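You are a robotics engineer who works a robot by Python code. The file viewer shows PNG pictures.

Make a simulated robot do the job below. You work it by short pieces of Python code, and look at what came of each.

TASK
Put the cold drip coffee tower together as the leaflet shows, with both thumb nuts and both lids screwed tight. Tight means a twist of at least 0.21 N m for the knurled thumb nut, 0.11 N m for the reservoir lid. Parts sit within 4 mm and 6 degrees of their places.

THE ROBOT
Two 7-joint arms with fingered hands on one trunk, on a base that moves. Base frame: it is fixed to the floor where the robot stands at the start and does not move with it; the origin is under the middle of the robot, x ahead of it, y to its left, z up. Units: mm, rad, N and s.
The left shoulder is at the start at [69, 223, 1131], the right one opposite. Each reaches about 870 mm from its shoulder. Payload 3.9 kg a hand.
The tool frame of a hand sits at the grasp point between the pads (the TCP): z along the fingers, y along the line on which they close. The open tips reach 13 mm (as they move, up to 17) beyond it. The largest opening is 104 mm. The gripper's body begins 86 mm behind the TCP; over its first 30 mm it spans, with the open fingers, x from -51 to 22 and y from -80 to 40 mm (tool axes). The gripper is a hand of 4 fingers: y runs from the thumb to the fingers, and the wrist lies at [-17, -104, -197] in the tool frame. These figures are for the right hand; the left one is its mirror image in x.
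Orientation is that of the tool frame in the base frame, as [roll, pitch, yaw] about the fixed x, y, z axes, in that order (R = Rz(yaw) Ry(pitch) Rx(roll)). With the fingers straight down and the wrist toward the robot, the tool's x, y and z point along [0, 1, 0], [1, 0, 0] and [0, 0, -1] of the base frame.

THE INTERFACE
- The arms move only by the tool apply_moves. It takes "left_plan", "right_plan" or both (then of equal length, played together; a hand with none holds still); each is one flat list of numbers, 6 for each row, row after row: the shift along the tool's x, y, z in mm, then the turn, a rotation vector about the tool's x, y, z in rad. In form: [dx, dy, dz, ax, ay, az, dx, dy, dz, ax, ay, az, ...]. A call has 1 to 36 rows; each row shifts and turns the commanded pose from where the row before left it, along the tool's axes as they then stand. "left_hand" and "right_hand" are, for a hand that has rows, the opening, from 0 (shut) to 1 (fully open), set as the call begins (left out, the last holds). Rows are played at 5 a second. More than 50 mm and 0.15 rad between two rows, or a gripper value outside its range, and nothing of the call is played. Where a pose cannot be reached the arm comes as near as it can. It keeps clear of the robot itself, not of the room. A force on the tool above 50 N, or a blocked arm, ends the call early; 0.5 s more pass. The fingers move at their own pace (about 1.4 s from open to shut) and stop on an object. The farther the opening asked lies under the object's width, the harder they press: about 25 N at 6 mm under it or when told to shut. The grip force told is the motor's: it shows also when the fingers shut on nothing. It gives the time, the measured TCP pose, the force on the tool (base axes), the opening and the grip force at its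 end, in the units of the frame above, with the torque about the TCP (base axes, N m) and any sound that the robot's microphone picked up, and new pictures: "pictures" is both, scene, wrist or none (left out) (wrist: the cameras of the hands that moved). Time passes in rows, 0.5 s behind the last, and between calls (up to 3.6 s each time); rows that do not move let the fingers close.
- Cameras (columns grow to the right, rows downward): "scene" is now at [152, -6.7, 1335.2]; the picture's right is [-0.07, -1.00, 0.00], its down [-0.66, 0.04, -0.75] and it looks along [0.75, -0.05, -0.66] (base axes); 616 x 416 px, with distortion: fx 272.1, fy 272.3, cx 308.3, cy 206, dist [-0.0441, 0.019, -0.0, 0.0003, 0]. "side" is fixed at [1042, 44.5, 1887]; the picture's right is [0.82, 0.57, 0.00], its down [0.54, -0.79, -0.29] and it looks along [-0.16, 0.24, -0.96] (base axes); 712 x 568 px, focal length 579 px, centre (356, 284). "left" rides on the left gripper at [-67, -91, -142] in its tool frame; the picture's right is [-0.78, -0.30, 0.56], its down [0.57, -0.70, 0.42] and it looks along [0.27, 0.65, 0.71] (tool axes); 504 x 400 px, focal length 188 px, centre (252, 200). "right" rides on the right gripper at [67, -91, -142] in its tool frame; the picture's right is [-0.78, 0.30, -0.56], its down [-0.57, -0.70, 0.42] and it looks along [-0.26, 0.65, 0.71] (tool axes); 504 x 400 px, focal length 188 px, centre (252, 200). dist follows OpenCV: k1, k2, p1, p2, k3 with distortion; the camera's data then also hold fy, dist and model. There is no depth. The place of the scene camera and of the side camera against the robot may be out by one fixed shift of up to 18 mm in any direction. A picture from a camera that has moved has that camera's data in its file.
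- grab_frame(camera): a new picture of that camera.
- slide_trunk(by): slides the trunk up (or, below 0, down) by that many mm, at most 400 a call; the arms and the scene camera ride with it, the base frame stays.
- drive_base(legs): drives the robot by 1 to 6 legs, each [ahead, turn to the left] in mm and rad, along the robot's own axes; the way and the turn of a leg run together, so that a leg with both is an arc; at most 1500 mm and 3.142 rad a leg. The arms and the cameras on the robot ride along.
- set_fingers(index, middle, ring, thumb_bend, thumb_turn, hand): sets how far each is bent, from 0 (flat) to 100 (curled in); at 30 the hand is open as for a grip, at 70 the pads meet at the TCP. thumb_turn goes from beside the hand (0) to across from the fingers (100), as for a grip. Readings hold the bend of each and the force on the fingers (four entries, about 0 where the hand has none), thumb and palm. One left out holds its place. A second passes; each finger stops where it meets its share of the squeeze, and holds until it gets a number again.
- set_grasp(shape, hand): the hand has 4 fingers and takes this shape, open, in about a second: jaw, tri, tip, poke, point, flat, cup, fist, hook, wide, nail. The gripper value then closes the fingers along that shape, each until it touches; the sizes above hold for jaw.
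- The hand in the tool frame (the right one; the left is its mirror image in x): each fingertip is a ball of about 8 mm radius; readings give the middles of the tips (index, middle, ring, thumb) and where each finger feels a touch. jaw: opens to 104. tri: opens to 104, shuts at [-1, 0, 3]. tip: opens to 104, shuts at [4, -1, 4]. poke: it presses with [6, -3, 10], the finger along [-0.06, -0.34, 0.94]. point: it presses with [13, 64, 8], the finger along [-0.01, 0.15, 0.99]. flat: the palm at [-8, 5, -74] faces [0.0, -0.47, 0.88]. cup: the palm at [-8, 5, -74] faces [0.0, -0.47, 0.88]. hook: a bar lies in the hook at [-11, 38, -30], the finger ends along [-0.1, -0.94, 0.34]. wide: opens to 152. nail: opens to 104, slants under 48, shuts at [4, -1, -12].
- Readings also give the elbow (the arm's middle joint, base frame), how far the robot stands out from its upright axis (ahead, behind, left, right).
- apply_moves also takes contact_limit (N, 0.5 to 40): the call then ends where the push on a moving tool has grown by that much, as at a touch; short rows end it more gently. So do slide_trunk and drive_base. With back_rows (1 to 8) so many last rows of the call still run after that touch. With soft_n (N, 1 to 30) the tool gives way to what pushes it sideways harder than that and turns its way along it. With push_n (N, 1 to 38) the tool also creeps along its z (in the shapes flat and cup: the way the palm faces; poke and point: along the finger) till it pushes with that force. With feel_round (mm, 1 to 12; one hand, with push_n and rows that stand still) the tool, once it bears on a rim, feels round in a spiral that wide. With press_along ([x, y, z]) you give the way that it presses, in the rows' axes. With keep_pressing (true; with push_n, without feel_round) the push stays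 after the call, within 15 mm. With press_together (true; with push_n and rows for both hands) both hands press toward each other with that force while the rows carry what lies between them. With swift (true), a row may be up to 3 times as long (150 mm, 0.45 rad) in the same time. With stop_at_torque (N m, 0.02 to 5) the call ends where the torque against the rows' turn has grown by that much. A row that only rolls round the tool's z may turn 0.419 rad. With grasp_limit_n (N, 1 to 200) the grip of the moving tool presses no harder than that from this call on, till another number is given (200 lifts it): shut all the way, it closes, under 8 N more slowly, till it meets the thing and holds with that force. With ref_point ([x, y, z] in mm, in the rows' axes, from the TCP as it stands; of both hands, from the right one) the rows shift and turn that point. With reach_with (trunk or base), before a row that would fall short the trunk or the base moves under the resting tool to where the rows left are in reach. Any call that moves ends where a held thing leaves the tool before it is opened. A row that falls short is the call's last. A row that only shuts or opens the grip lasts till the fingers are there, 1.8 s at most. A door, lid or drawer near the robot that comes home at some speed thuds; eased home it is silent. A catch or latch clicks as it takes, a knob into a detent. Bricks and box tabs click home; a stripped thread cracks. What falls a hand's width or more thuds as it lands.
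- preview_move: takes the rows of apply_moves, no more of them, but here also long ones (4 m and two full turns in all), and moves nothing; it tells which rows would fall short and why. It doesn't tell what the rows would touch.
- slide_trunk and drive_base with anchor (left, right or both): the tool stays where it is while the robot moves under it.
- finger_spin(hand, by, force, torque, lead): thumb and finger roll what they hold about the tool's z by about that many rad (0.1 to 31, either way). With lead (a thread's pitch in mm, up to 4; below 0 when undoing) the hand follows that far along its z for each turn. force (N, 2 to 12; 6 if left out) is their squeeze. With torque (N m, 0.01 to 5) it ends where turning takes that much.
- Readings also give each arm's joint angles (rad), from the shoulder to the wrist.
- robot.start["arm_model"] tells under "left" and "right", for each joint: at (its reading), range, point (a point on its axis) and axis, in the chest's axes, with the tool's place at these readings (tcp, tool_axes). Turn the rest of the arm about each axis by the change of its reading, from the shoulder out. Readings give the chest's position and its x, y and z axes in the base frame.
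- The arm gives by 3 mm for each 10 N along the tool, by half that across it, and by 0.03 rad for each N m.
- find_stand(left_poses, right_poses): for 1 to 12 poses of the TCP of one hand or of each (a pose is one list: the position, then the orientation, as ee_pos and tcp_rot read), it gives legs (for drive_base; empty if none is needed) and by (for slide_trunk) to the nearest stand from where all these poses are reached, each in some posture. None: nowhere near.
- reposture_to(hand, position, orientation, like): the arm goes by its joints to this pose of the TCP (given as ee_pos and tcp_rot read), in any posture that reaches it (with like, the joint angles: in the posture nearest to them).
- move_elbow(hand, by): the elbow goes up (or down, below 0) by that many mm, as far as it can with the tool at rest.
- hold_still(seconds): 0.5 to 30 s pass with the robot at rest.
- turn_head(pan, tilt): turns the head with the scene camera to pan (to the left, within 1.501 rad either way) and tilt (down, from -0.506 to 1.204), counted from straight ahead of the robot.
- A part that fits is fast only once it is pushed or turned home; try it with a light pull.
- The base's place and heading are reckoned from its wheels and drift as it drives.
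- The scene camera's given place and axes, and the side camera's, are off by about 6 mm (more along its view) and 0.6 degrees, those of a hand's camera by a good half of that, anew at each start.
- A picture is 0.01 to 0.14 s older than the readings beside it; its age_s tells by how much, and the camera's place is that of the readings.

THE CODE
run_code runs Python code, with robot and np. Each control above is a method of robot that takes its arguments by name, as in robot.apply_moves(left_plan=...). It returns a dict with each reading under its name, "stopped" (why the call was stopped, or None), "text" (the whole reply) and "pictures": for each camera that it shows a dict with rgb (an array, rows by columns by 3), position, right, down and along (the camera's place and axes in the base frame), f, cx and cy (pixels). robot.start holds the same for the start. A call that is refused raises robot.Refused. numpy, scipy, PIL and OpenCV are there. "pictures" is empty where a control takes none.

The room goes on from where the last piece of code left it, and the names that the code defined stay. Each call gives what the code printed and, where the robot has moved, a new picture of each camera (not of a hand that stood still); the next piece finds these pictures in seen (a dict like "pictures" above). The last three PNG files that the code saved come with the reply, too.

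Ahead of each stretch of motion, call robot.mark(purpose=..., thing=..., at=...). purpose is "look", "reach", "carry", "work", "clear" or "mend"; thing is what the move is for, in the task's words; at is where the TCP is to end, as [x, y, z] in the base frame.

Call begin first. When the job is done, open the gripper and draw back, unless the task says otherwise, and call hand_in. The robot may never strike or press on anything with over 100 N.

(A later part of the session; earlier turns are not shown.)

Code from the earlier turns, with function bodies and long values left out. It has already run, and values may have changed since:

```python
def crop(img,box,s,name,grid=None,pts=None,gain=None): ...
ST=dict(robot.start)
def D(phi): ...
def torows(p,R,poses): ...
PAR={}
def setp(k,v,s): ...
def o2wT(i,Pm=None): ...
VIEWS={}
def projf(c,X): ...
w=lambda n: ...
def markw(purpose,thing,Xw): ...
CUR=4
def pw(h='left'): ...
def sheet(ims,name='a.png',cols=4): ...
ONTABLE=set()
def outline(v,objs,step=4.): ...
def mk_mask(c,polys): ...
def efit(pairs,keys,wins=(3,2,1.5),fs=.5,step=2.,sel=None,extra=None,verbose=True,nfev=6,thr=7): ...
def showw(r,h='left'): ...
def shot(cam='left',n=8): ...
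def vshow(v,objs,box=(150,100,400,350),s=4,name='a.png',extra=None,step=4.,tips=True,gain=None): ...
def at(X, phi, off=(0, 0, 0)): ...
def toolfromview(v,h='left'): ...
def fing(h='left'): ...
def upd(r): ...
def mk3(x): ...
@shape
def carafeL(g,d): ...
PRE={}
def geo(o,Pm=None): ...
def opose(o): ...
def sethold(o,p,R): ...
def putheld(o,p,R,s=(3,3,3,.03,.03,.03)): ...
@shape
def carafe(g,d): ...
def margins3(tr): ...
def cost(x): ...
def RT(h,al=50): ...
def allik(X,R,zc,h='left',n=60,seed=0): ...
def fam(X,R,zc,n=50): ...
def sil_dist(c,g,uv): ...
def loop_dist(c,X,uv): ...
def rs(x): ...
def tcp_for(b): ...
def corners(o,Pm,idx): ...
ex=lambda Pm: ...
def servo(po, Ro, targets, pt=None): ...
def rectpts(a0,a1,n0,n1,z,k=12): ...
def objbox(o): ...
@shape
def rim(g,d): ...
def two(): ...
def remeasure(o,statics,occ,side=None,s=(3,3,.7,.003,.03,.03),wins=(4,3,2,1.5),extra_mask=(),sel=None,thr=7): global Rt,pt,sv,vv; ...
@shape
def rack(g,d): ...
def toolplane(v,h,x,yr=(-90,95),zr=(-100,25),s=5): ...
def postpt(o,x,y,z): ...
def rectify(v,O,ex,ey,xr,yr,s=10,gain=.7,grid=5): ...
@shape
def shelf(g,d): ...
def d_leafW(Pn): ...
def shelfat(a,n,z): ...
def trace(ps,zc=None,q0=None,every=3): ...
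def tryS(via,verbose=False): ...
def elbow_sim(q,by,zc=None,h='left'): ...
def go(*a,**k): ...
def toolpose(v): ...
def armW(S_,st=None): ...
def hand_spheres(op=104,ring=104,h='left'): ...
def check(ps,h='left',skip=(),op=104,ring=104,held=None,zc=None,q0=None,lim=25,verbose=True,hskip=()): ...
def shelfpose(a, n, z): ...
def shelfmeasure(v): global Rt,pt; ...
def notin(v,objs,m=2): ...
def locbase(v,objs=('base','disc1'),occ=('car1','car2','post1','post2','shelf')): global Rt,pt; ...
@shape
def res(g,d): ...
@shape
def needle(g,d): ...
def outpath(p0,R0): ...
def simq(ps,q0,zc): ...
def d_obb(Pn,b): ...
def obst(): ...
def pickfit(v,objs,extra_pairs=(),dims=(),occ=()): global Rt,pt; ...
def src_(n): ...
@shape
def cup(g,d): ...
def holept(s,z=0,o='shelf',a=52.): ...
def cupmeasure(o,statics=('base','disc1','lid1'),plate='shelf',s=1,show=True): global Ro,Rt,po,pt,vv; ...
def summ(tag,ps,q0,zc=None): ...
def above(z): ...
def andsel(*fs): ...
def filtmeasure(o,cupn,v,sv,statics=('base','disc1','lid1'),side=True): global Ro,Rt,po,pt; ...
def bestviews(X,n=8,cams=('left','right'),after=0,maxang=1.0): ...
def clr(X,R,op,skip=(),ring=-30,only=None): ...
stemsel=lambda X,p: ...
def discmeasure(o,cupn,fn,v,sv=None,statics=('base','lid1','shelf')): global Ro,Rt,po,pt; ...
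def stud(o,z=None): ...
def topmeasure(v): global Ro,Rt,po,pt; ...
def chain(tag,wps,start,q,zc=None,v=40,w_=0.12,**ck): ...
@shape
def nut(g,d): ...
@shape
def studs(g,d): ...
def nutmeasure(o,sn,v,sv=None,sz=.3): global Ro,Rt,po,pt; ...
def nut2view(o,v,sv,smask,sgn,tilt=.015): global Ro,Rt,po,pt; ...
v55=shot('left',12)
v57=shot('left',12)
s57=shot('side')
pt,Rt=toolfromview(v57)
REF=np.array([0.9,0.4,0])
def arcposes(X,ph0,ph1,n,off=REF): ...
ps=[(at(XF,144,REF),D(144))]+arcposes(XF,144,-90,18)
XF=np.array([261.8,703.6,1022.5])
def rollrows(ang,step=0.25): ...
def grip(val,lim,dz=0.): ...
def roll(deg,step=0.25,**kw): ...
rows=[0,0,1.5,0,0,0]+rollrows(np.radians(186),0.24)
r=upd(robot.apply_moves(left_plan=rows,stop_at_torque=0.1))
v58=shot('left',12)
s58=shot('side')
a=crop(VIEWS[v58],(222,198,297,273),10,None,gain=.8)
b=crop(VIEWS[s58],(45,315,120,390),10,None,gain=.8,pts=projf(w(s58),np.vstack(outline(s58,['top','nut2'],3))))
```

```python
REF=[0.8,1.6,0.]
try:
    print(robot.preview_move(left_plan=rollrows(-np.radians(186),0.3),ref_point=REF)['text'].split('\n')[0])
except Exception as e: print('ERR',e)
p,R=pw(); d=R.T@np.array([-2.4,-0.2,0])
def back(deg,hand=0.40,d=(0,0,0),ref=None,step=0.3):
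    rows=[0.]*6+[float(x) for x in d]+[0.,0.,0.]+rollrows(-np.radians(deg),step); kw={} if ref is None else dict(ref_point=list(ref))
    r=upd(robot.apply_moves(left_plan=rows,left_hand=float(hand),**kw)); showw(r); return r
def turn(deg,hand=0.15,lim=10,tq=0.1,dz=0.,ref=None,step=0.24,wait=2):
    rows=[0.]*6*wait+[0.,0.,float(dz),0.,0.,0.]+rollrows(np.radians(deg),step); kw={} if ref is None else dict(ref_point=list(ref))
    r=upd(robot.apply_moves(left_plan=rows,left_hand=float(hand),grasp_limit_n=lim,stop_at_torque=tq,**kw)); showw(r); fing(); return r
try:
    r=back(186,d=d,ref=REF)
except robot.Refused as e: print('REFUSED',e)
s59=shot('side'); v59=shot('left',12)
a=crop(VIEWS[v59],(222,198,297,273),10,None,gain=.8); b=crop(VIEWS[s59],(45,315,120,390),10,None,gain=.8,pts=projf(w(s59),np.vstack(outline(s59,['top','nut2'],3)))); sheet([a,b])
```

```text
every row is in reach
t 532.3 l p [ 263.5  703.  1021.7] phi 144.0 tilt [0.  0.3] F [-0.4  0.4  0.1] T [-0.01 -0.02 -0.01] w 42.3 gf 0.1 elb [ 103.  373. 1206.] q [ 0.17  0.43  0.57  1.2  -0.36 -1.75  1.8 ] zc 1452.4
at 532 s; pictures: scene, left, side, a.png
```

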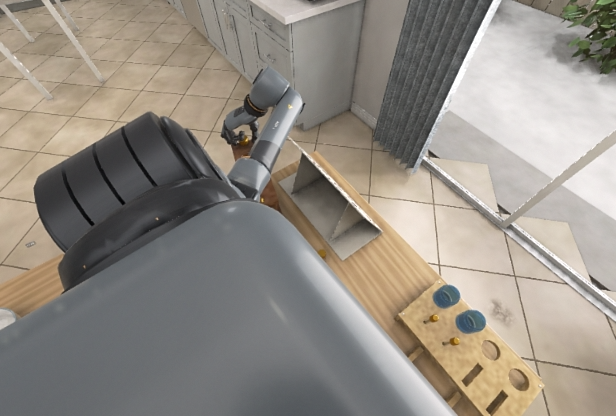

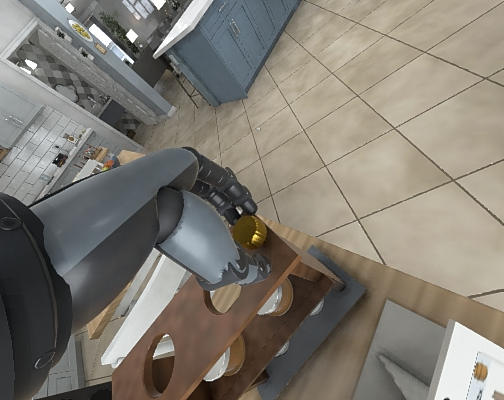

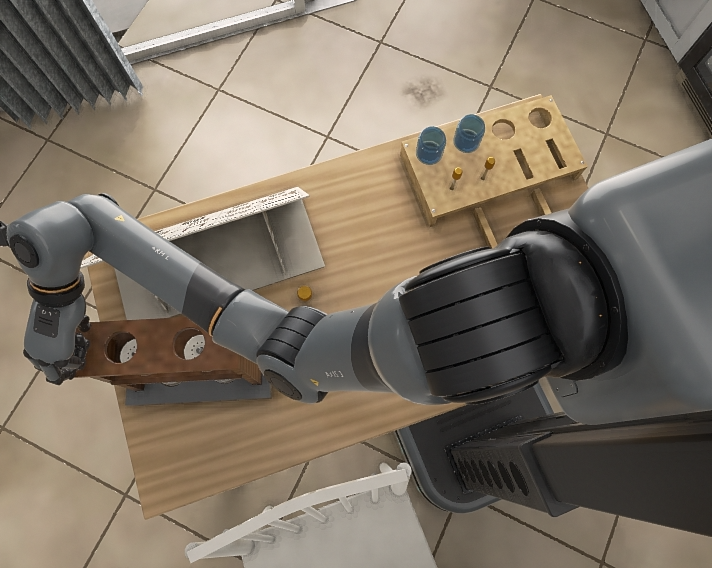

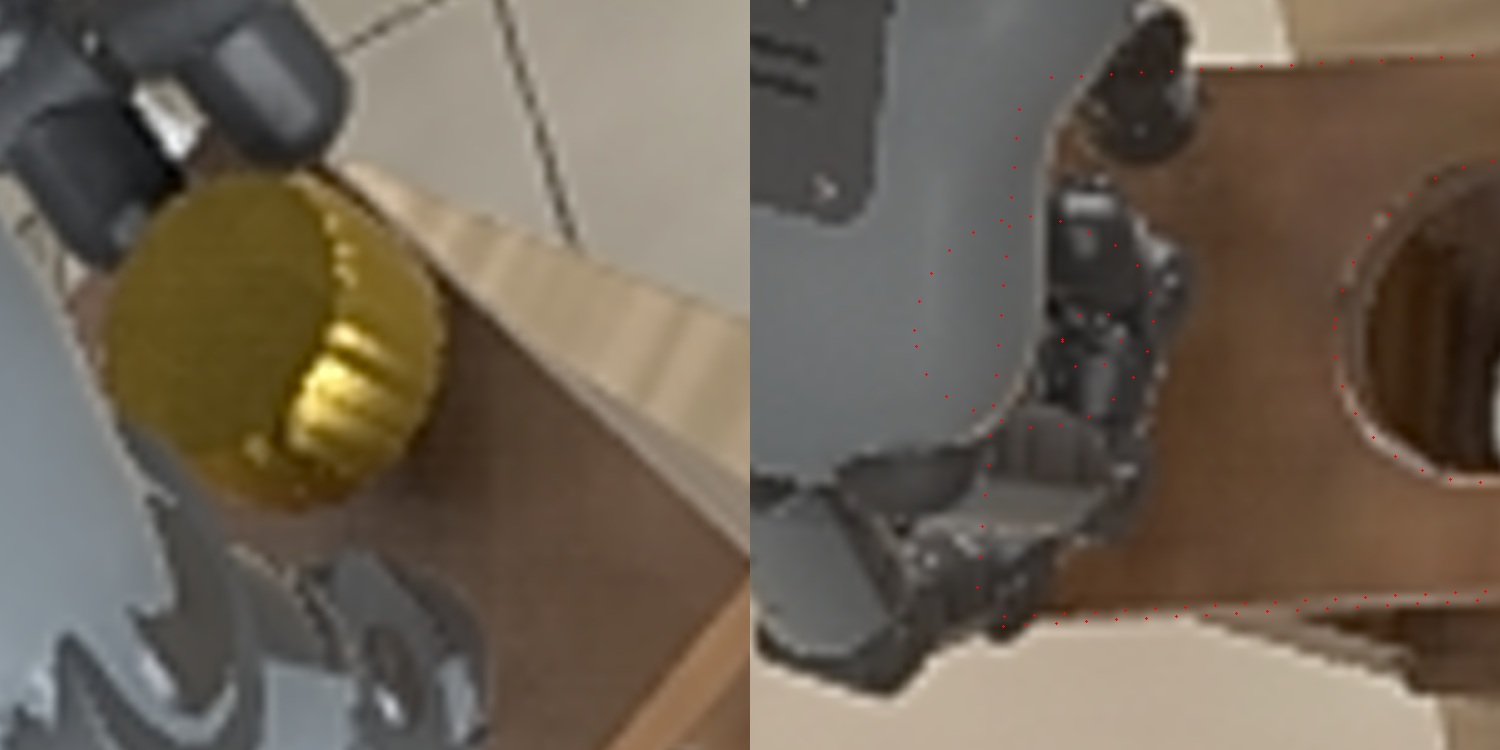

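```python
def turn(deg,hand=0.15,lim=10,tq=0.1,dz=0.,ref=None,step=0.24,wait=2,d=(0,0)):
    rows=[float(d[0]),float(d[1]),0.,0.,0.,0.]+[0.]*6*(wait-1)+[0.,0.,float(dz),0.,0.,0.]+rollrows(np.radians(deg),step); kw={} if ref is None else dict(ref_point=list(ref))
    r=upd(robot.apply_moves(left_plan=rows,left_hand=float(hand),grasp_limit_n=lim,stop_at_torque=tq,**kw)); showw(r); fing(); return r
r=turn(186,ref=REF,dz=0.5,d=(-0.6,1.0),wait=3)
v60=shot('left',12); s60=shot('side')
a=crop(VIEWS[v60],(222,198,297,273),10,None,gain=.8); b=crop(VIEWS[s60],(45,315,120,390),10,None,gain=.8,pts=projf(w(s60),np.vstack(outline(s60,['top','nut2'],3)))); sheet([a,b])
```

```text
t 537.4 l p [ 260.9  703.6 1020.9] phi -42.1 tilt [-0.1  0.1] F [0.4 1.  0.8] T [0.03 0.02 0.02] w 25.0 gf 9.9 elb [  22.  494. 1317.] q [-0.11  1.05  0.35  0.92  1.68 -1.44 -1.64] zc 1452.3
  tips [[-7.4, 19.3, 3.8], [11.7, 19.9, 3.3], [30.2, -4.6, -65.1], [1.0, -18.9, 1.5]] touch [[-6.4, 14.2, 1.7], [8.9, 15.1, 2.8], None, [0.3, -12.2, 0.9]] ff [3.9, 5.1, 0.1, 0.1, 7.6, 0.0] bend [62.0, 61.0, 100.0, 60.0, 100.0]
at 537 s; pictures: scene, left, side, a.png
```

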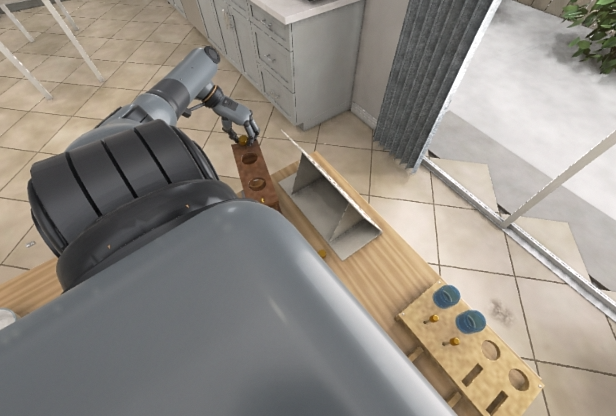

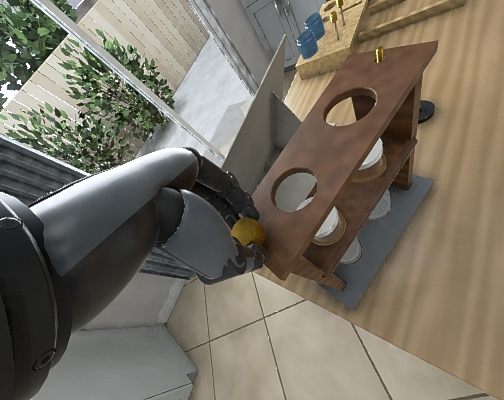

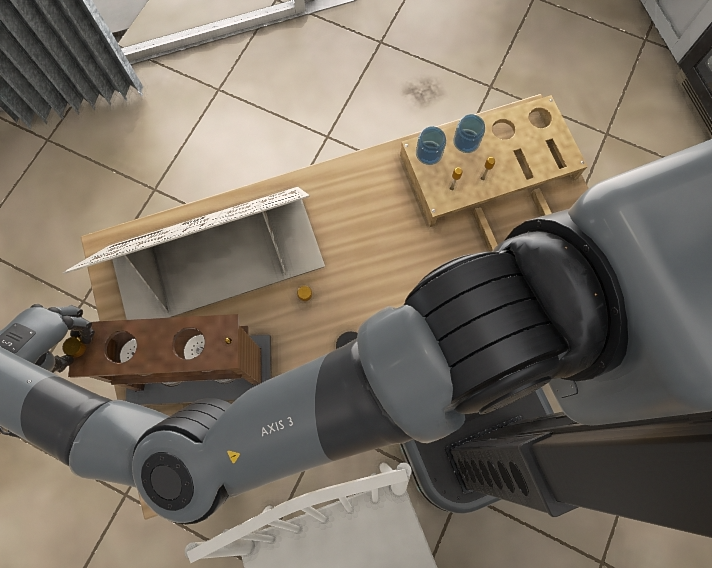

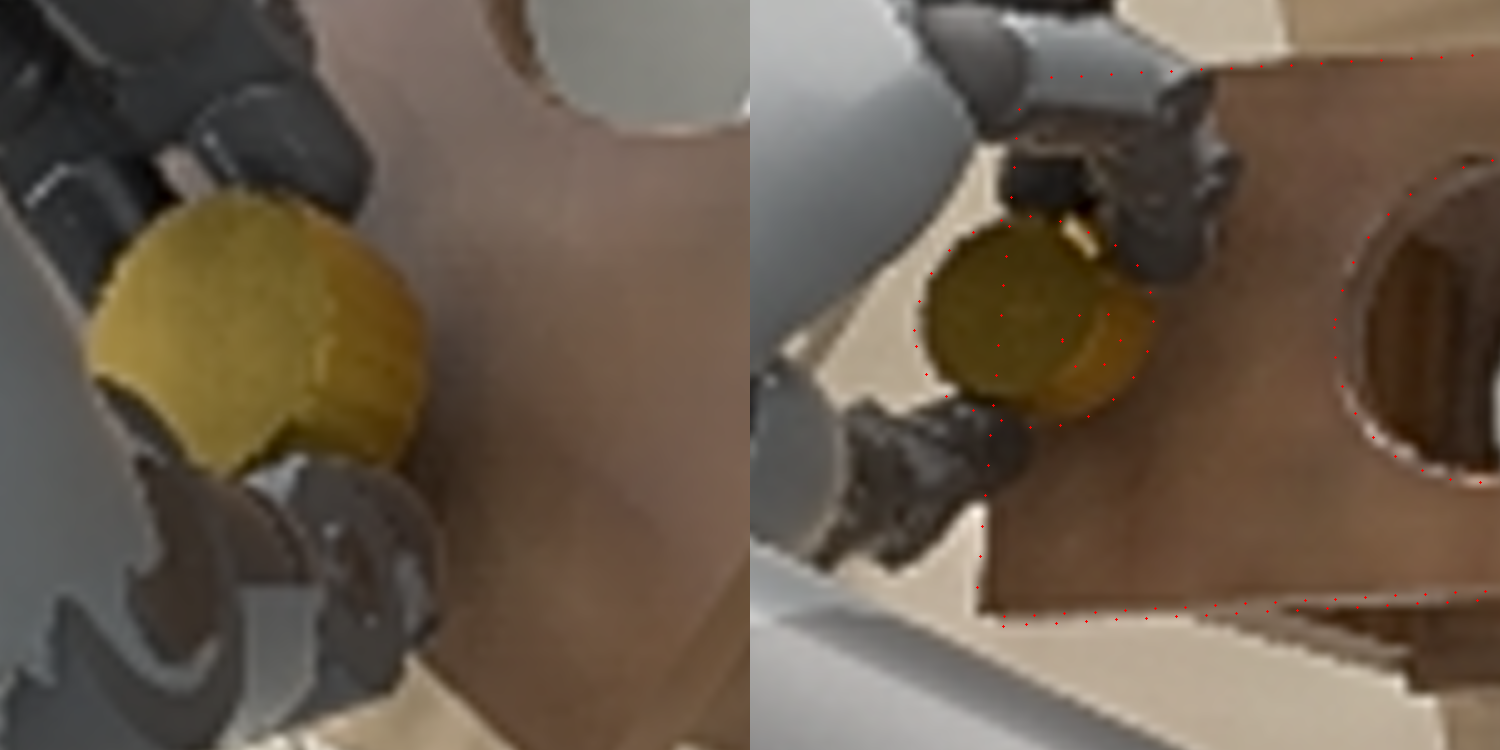

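```python
TMASK=[[(0,180),(30,200),(130,156),(180,142),(200,147),(222,208),(232,233),(244,245),(252,241),(266,246),(270,262),(262,276),(228,296),(198,290),(160,256),(74,334),(46,400),(0,400)],[(222,200),(228,232),(240,218),(250,218),(260,222),(260,200)]]
def nutz(o,v,sv,sgn,smask=None,mask=TMASK,show=True):
    setp('v_'+v,[1.0,-.4,-.2,-.001,.002,-.003],[2,2,1.5,.004,.004,.004]); mk_mask(VIEWS[v],mask)
    efit([(v,'top')],['v_'+v],wins=(4,3,2,1.5),fs=.4,sel={'top':notin(v,[o],m=4)},verbose=False); pt,Rt=toolfromview(v)
    h_=holept(sgn,o='top',a=113.5); setp('o_'+o,np.r_[h_[:2],PAR['o_'+o][2]],[.7,.7,3])
    st=efit([(v,o)],['o_'+o],wins=(3,2,1.5,1.2),fs=.4,verbose=False); po=opose(o)[0]
    print(v,'view-reading',(pt-o2wT(CUR)[0]@np.array(VIEWS[v]['ST']['left_ee_pos'])-o2wT(CUR)[1]).round(1),'nut - hole',(po-h_).round(2),'in hand',(Rt.T@(po-pt)).round(2),st)
    return vshow(v,[o,'top'],box=(222,198,297,273),s=7,name=None,gain=.8,step=2.5,tips=False)
ims=[nutz('nut2',v,None,1,mask=(TMASK if v!=v55 else TMASK[:1])) for v in(v55,v58,v59,v60)]; sheet(ims,cols=2)
```

```text
L172 view-reading [ 1.  -1.4 -2.9] nut - hole [-0.18 -0.46  2.56] in hand [-3.77 -1.07 17.45] {('L172', 'nut2'): (35, 0.14)}
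L179 view-reading [-0.2 -1.  -4.1] nut - hole [-0.27  0.2   3.72] in hand [-0.58 -0.45 12.38] {('L179', 'nut2'): (18, 0.17)}
L182 view-reading [-0.6 -2.1 -1.9] nut - hole [0.5  0.65 4.85] in hand [-1.47  1.67 12.47] {('L182', 'nut2'): (16, 0.19)}
L183 view-reading [ 0.5 -1.7 -3.8] nut - hole [-0.34 -0.13  3.04] in hand [ 0.47 -0.09 11.57] {('L183', 'nut2'): (12, 0.11)}
at 537 s; pictures: a.png
```

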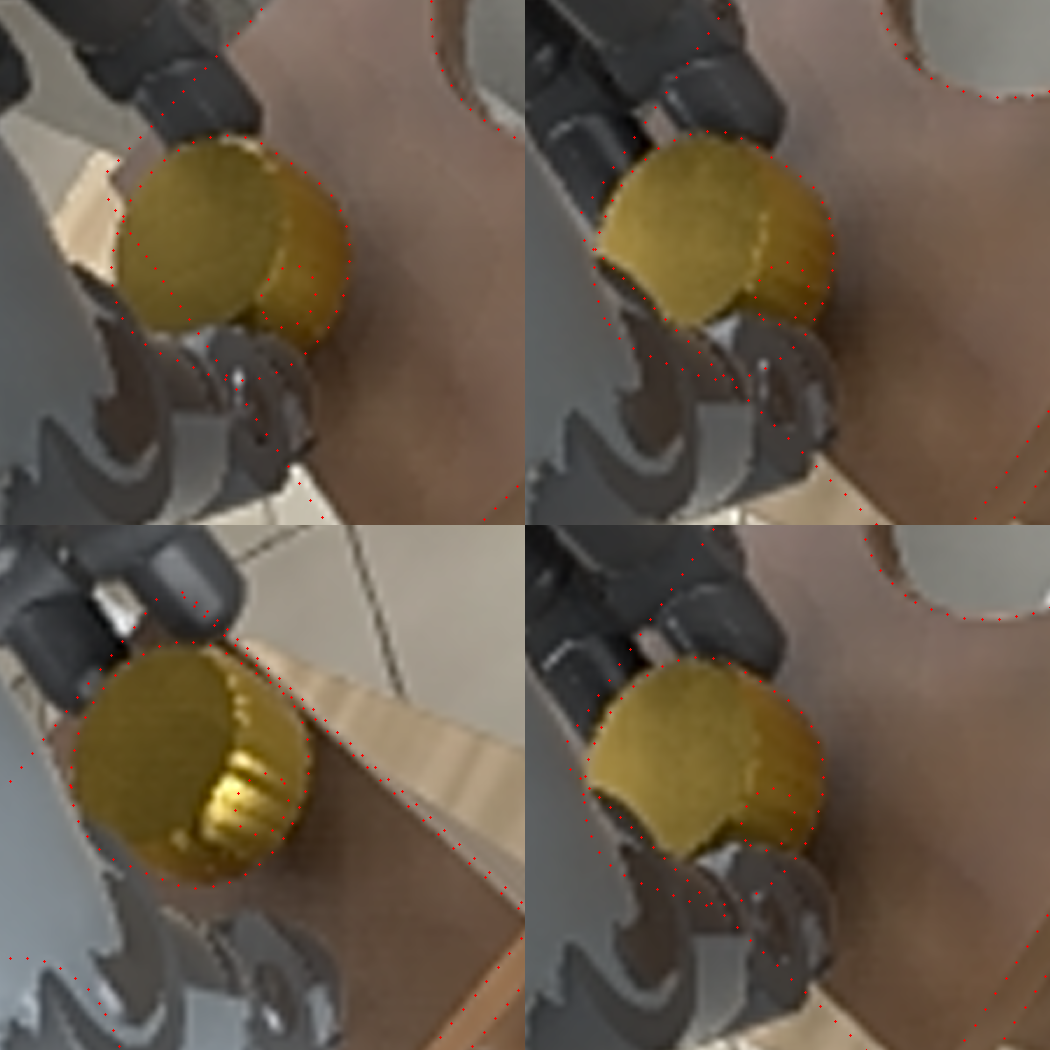

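```python
r=back(186,d=(0,0,-3.2),ref=REF)
r=turn(186,ref=REF,dz=0.5,wait=3)
v61=shot('left',12)
sheet([nutz('nut2',v61,None,1)])
```

```text
t 542.1 l p [ 263.7  703.6 1024. ] phi 144.3 tilt [0.  0.2] F [-0.5 -0.5  0.7] T [0.   0.01 0.  ] w 42.7 gf 0.1 elb [  94.  384. 1208.] q [ 0.14  0.48  0.51  1.21 -0.28 -1.77  1.83] zc 1452.4
t 547.0 l p [ 259.9  705.1 1023.8] phi -42.1 tilt [0.1 0.2] F [ 1.1 -0.5 -0.3] T [-0.02 -0.04  0.05] w 25.0 gf 10.2 elb [  20.  496. 1325.] q [-0.13  1.08  0.32  0.92  1.73 -1.43 -1.65] zc 1452.9
  tips [[-8.7, 20.7, 4.1], [10.4, 19.2, 3.7], [29.6, -3.4, -64.8], [-0.5, -19.0, 2.6]] touch [[-5.6, 15.0, 4.4], [8.1, 14.4, 2.9], None, [1.0, -13.2, 1.8]] ff [4.0, 5.5, 0.0, 0.0, 8.1, 0.1] bend [61.0, 61.0, 100.0, 60.0, 100.0]
L185 view-reading [ 1.9 -2.2 -3.3] nut - hole [-0.5  -0.01  2.95] in hand [-0.51  0.08 15.08] {('L185', 'nut2'): (21, 0.16)}
at 547 s; pictures: scene, left, side, a.png
```

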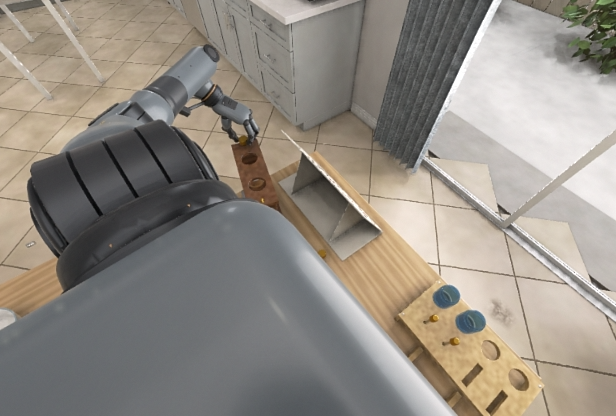

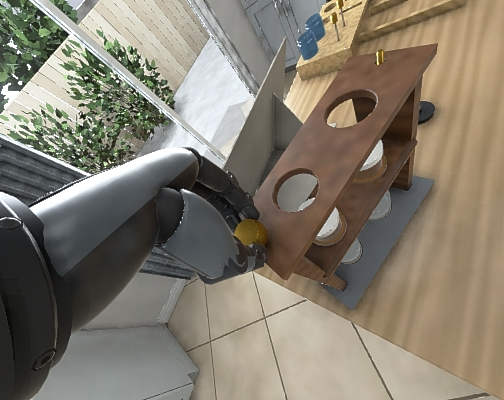

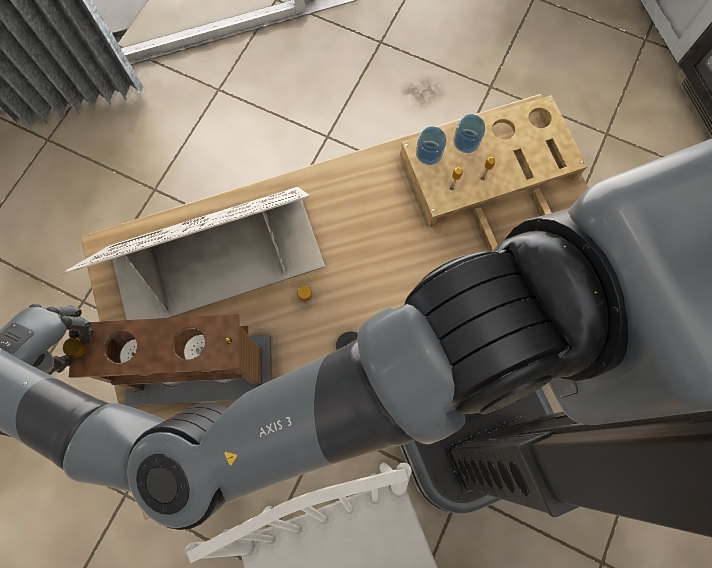

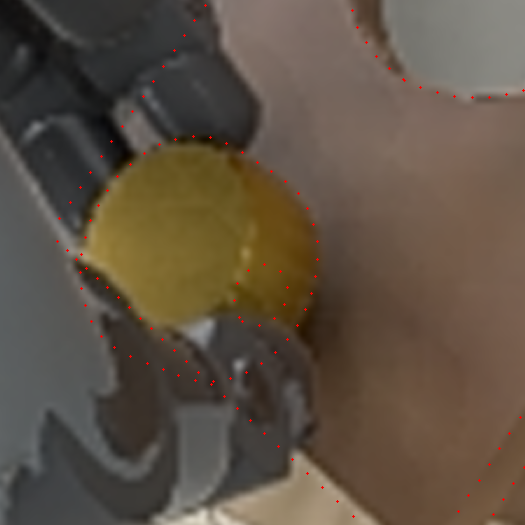

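```python
ims=[]
for i in range(2):
    r=back(186,ref=REF,d=(-0.5,0.8,0) if i==0 else (0,0,0))
    r=turn(186,ref=REF,dz=0.5,wait=3)
    v=shot('left',12); ims.append(nutz('nut2',v,None,1))
    if r['stopped']: break
sheet(ims)
```

```text
t 551.1 l p [ 264.   703.6 1023.2] phi 143.9 tilt [0.1 0.2] F [-0.1 -0.8  0.7] T [-0.01  0.02  0.02] w 42.0 gf 0.0 elb [  87.  389. 1211.] q [ 0.11  0.5   0.47  1.23 -0.22 -1.78  1.87] zc 1452.8
t 556.1 l p [ 260.1  702.  1023.6] phi -42.2 tilt [ 0.1 -0.2] F [-0.3 -0.2  0. ] T [-0.01 -0.01  0.01] w 25.1 gf 9.7 elb [  21.  499. 1329.] q [-0.12  1.1   0.28  0.91  1.77 -1.42 -1.65] zc 1452.3
  tips [[-8.9, 20.3, 4.0], [11.7, 18.9, 3.4], [30.0, -4.5, -64.5], [0.6, -20.4, 1.4]] touch [[-6.9, 14.4, 3.8], [8.4, 13.6, 3.0], None, [1.6, -14.1, 1.4]] ff [4.0, 4.0, 0.0, 0.1, 7.8, 0.1] bend [61.0, 62.0, 100.0, 60.0, 100.0]
L186 view-reading [ 2.2  1.1 -2.9] nut - hole [-0.56  0.23  2.84] in hand [-0.85 -0.4  15.34] {('L186', 'nut2'): (23, 0.13)}
t 560.2 l p [ 264.9  702.6 1024. ] phi 143.8 tilt [0.2 0.2] F [ 0.2  0.1 -0.5] T [0.02 0.02 0.01] w 42.7 gf 0.0 elb [  85.  390. 1215.] q [ 0.1   0.52  0.45  1.23 -0.2  -1.79  1.88] zc 1452.4
t 565.0 l p [ 260.3  703.9 1022.1] phi -42.0 tilt [0.3 0.1] F [ 0.4 -0.2  1.5] T [-0.    0.02  0.04] w 24.8 gf 9.6 elb [  19.  499. 1328.] q [-0.13  1.1   0.28  0.92  1.78 -1.4  -1.65] zc 1452.7
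  tips [[-7.9, 18.9, 4.3], [10.5, 19.8, 3.3], [29.2, -4.7, -64.9], [-1.3, -20.6, 1.3]] touch [[-7.6, 14.1, 3.5], [9.5, 14.3, 2.6], None, [0.0, -14.5, 1.6]] ff [5.5, 3.3, 0.1, 0.0, 8.5, 0.0] bend [61.0, 62.0, 100.0, 60.0, 100.0]
L187 view-reading [ 2.2 -1.2 -2.3] nut - hole [-0.39  0.28  2.13] in hand [-0.53 -0.69 15.15] {('L187', 'nut2'): (23, 0.13)}
at 565 s; pictures: scene, side, a.png
```

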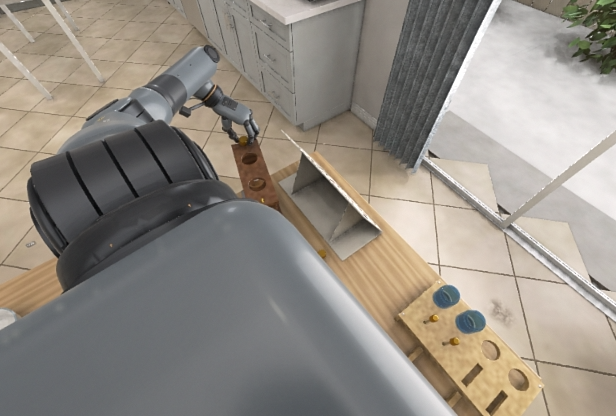

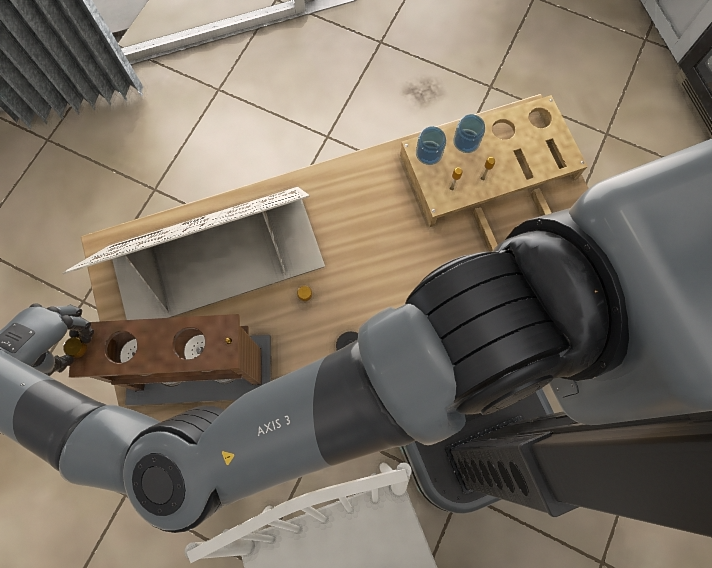

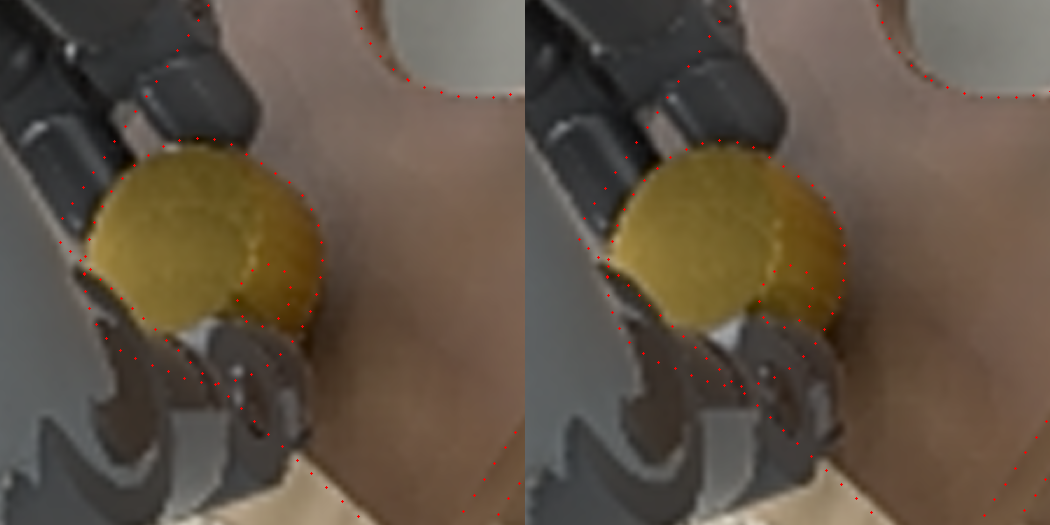

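```python
ims=[]
for i in range(3):
    r=back(186,ref=REF,d=(-0.5,0.6,0) if i==0 else (0,0,0))
    r=turn(186,ref=REF,dz=0.5,wait=3)
    v=shot('left',12); ims.append(nutz('nut2',v,None,1))
    if r['stopped']: break
sheet(ims)
```

```text
t 569.1 l p [ 263.5  702.6 1022.5] phi 144.0 tilt [-0.2  0.1] F [0.3 0.3 0. ] T [ 0.01 -0.01  0.01] w 42.1 gf 0.1 elb [  84.  391. 1213.] q [ 0.11  0.52  0.45  1.22 -0.2  -1.79  1.88] zc 1452.3
t 573.7 l p [ 261.   701.5 1022.2] phi -42.1 tilt [0.2 0.1] F [0.3 0.6 1.8] T [ 0.01 -0.01 -0.01] w 24.2 gf 9.6 elb [  19.  497. 1332.] q [-0.14  1.11  0.27  0.92  1.79 -1.4  -1.65] zc 1452.9
  tips [[-8.8, 20.6, 4.2], [11.1, 18.3, 3.2], [29.7, -3.6, -64.1], [-1.2, -20.1, 2.0]] touch [[-5.7, 13.7, 4.3], [9.2, 14.7, 3.0], None, [-0.9, -14.3, 1.9]] ff [3.9, 3.9, 0.1, 0.0, 7.5, 0.1] bend [61.0, 62.0, 100.0, 60.0, 100.0]
L188 view-reading [ 1.7  0.7 -3.1] nut - hole [-0.67 -0.38  1.57] in hand [-1.01 -0.9  15.04] {('L188', 'nut2'): (23, 0.11)}
t 578.1 l p [ 263.1  701.4 1022.6] phi 143.9 tilt [-0.   0.4] F [-0.6  0.8 -0.3] T [-0.01  0.01  0.02] w 42.8 gf 0.1 elb [  79.  392. 1213.] q [ 0.09  0.53  0.42  1.24 -0.17 -1.79  1.9 ] zc 1453.7
t 583.0 l p [ 260.4  703.  1022.4] phi -42.2 tilt [ 0.3 -0. ] F [ 0.4 -0.8  0.1] T [ 0.02 -0.05  0.02] w 24.1 gf 10.2 elb [  24.  500. 1332.] q [-0.13  1.11  0.26  0.9   1.8  -1.4  -1.66] zc 1454.2
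  tips [[-8.1, 19.3, 3.8], [11.4, 18.9, 2.8], [29.2, -4.9, -63.7], [-0.6, -19.8, 2.7]] touch [[-5.8, 13.5, 4.3], [7.9, 14.2, 2.8], None, [0.2, -13.7, 2.5]] ff [4.6, 4.6, 0.0, 0.0, 7.9, 0.1] bend [61.0, 62.0, 100.0, 60.0, 100.0]
L189 view-reading [ 2.1 -1.1 -3.9] nut - hole [-0.77 -0.09  1.26] in hand [-0.65 -1.32 14.76] {('L189', 'nut2'): (23, 0.18)}
t 587.3 l p [ 263.2  701.8 1021. ] phi 143.8 tilt [-0.   0.3] F [-0.4 -0.6 -0.8] T [ 0.01 -0.   -0.02] w 42.8 gf 0.0 elb [  77.  396. 1216.] q [ 0.08  0.55  0.4   1.24 -0.14 -1.79  1.92] zc 1454.0
t 592.2 l p [ 260.2  702.8 1020.9] phi -42.1 tilt [-0.  0.] F [0.3 1.7 0.8] T [0.01 0.03 0.07] w 23.9 gf 9.6 elb [  22.  499. 1335.] q [-0.13  1.12  0.24  0.9   1.81 -1.39 -1.66] zc 1453.2
  tips [[-9.0, 20.0, 3.2], [11.1, 19.0, 3.9], [29.4, -4.5, -64.4], [0.6, -18.9, 2.9]] touch [[-6.6, 14.2, 3.6], [7.8, 14.2, 2.1], None, [-0.3, -13.0, 3.7]] ff [3.2, 5.2, 0.0, 0.1, 7.4, 0.0] bend [61.0, 62.0, 100.0, 61.0, 100.0]
L190 view-reading [ 2.8 -0.1 -2.5] nut - hole [-0.62 -0.49  1.24] in hand [-1.64 -0.76 14.64] {('L190', 'nut2'): (24, 0.12)}
at 592 s; pictures: scene, side, a.png
```

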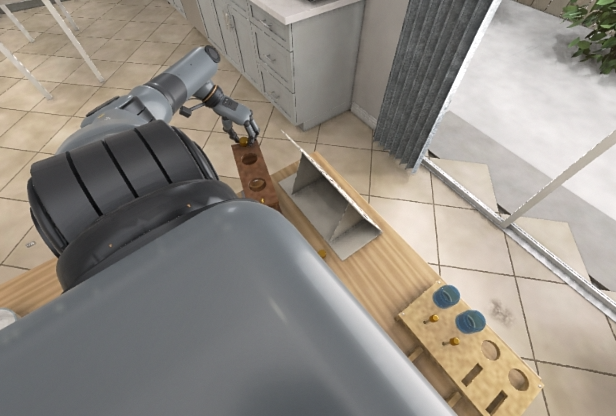

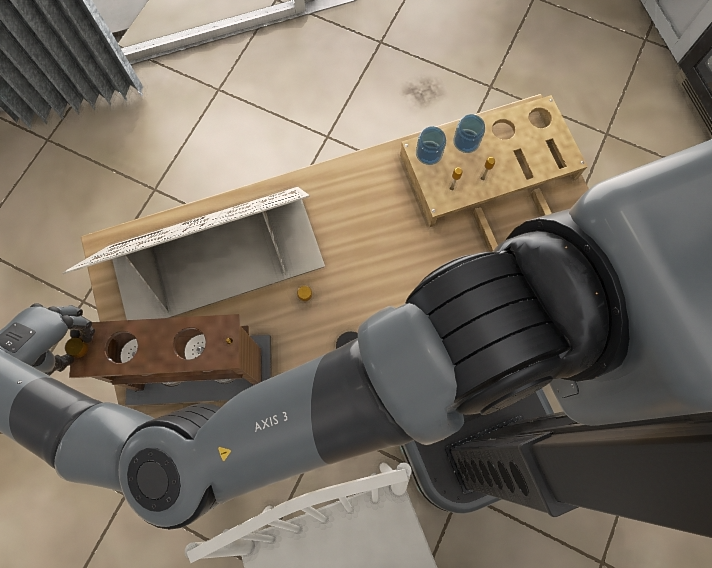

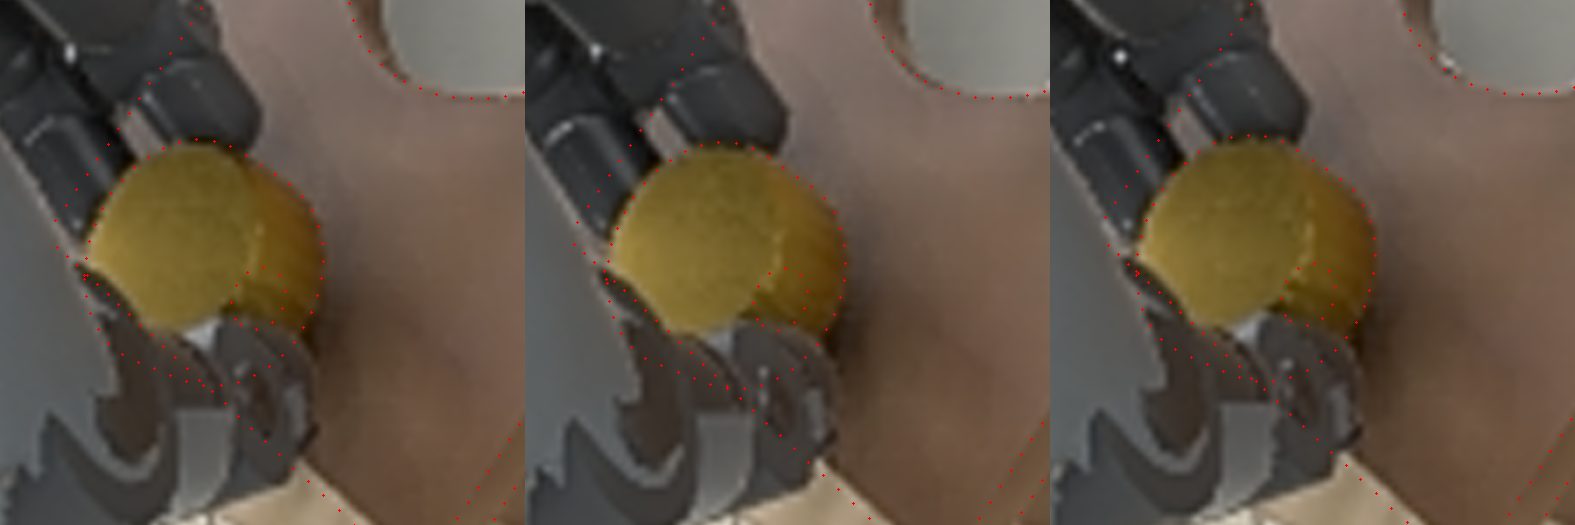

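```python
r=back(110,ref=REF,d=(-0.5,0.3,-0.5))
r=upd(robot.apply_moves(left_plan=[0.]*30,left_hand=0.0,grasp_limit_n=200)); showw(r); fing()
def meanT(n=1):
    Rw=o2wT(CUR)[0]; return (Rw@np.array(ST['left_ft_torque'])).round(3)
T0=meanT()
r=upd(robot.apply_moves(left_plan=[0,0,0,0,0,0.08]*12,ref_point=REF,stop_at_torque=0.26)); showw(r); fing()
v62=shot('left',12); sheet([nutz('nut2',v62,None,1)])
```

```text
t 595.5 l p [ 262.5  699.7 1021.3] phi 67.9 tilt [ 0.3 -0. ] F [0.2 1.  0.3] T [ 0.02 -0.03 -0.01] w 42.4 gf 0.0 elb [ -81.  415. 1254.] q [-0.48  0.68  0.34  1.69  0.25 -1.02  1.  ] zc 1453.5
t 598.0 l p [ 262.7  699.9 1021. ] phi 67.8 tilt [0.2 0.1] F [0.2 1.1 0.1] T [ 0.02  0.02 -0.03] w 24.4 gf 17.3 elb [ -79.  414. 1254.] q [-0.48  0.68  0.34  1.69  0.25 -1.02  0.99] zc 1453.4
  tips [[-9.0, 19.7, 3.3], [10.7, 20.6, 2.3], [29.5, -6.7, -63.4], [0.5, -17.1, 1.8]] touch [[-6.2, 14.8, 3.6], [9.3, 16.0, 2.9], None, [-0.4, -12.3, 2.1]] ff [7.8, 7.9, 0.0, 0.0, 14.8, 0.0] bend [61.0, 60.0, 100.0, 62.0, 100.0]
t 602.2 l p [ 259.9  702.4 1021.8] phi 13.4 tilt [0.3 0.2] F [-1.2 -0.   0. ] T [ 0.03 -0.03  0.3 ] w 23.0 gf 25.0 elb [ -90.  482. 1358.] q [-0.68  1.1   0.31  1.55  1.45 -0.58 -0.33] zc 1453.0
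   > stopped in row 12 (left hand): the torque grew by the amount asked; the commanded pose is now the measured one
  tips [[-9.3, 19.8, 2.9], [11.1, 19.6, 3.3], [30.5, -3.4, -64.9], [-1.2, -16.5, 2.7]] touch [[-5.9, 15.7, 3.2], [9.1, 16.0, 3.0], None, [-0.1, -11.8, 2.4]] ff [10.2, 16.9, 0.0, 0.0, 24.3, 0.0] bend [61.0, 61.0, 100.0, 62.0, 100.0]
L191 view-reading [ 0.8 -2.1 -2. ] nut - hole [ 0.14 -0.96  0.99] in hand [ 0.67  1.55 16.28] {('L191', 'nut2'): (21, 0.22)}
at 602 s; pictures: scene, left, side, a.png
```

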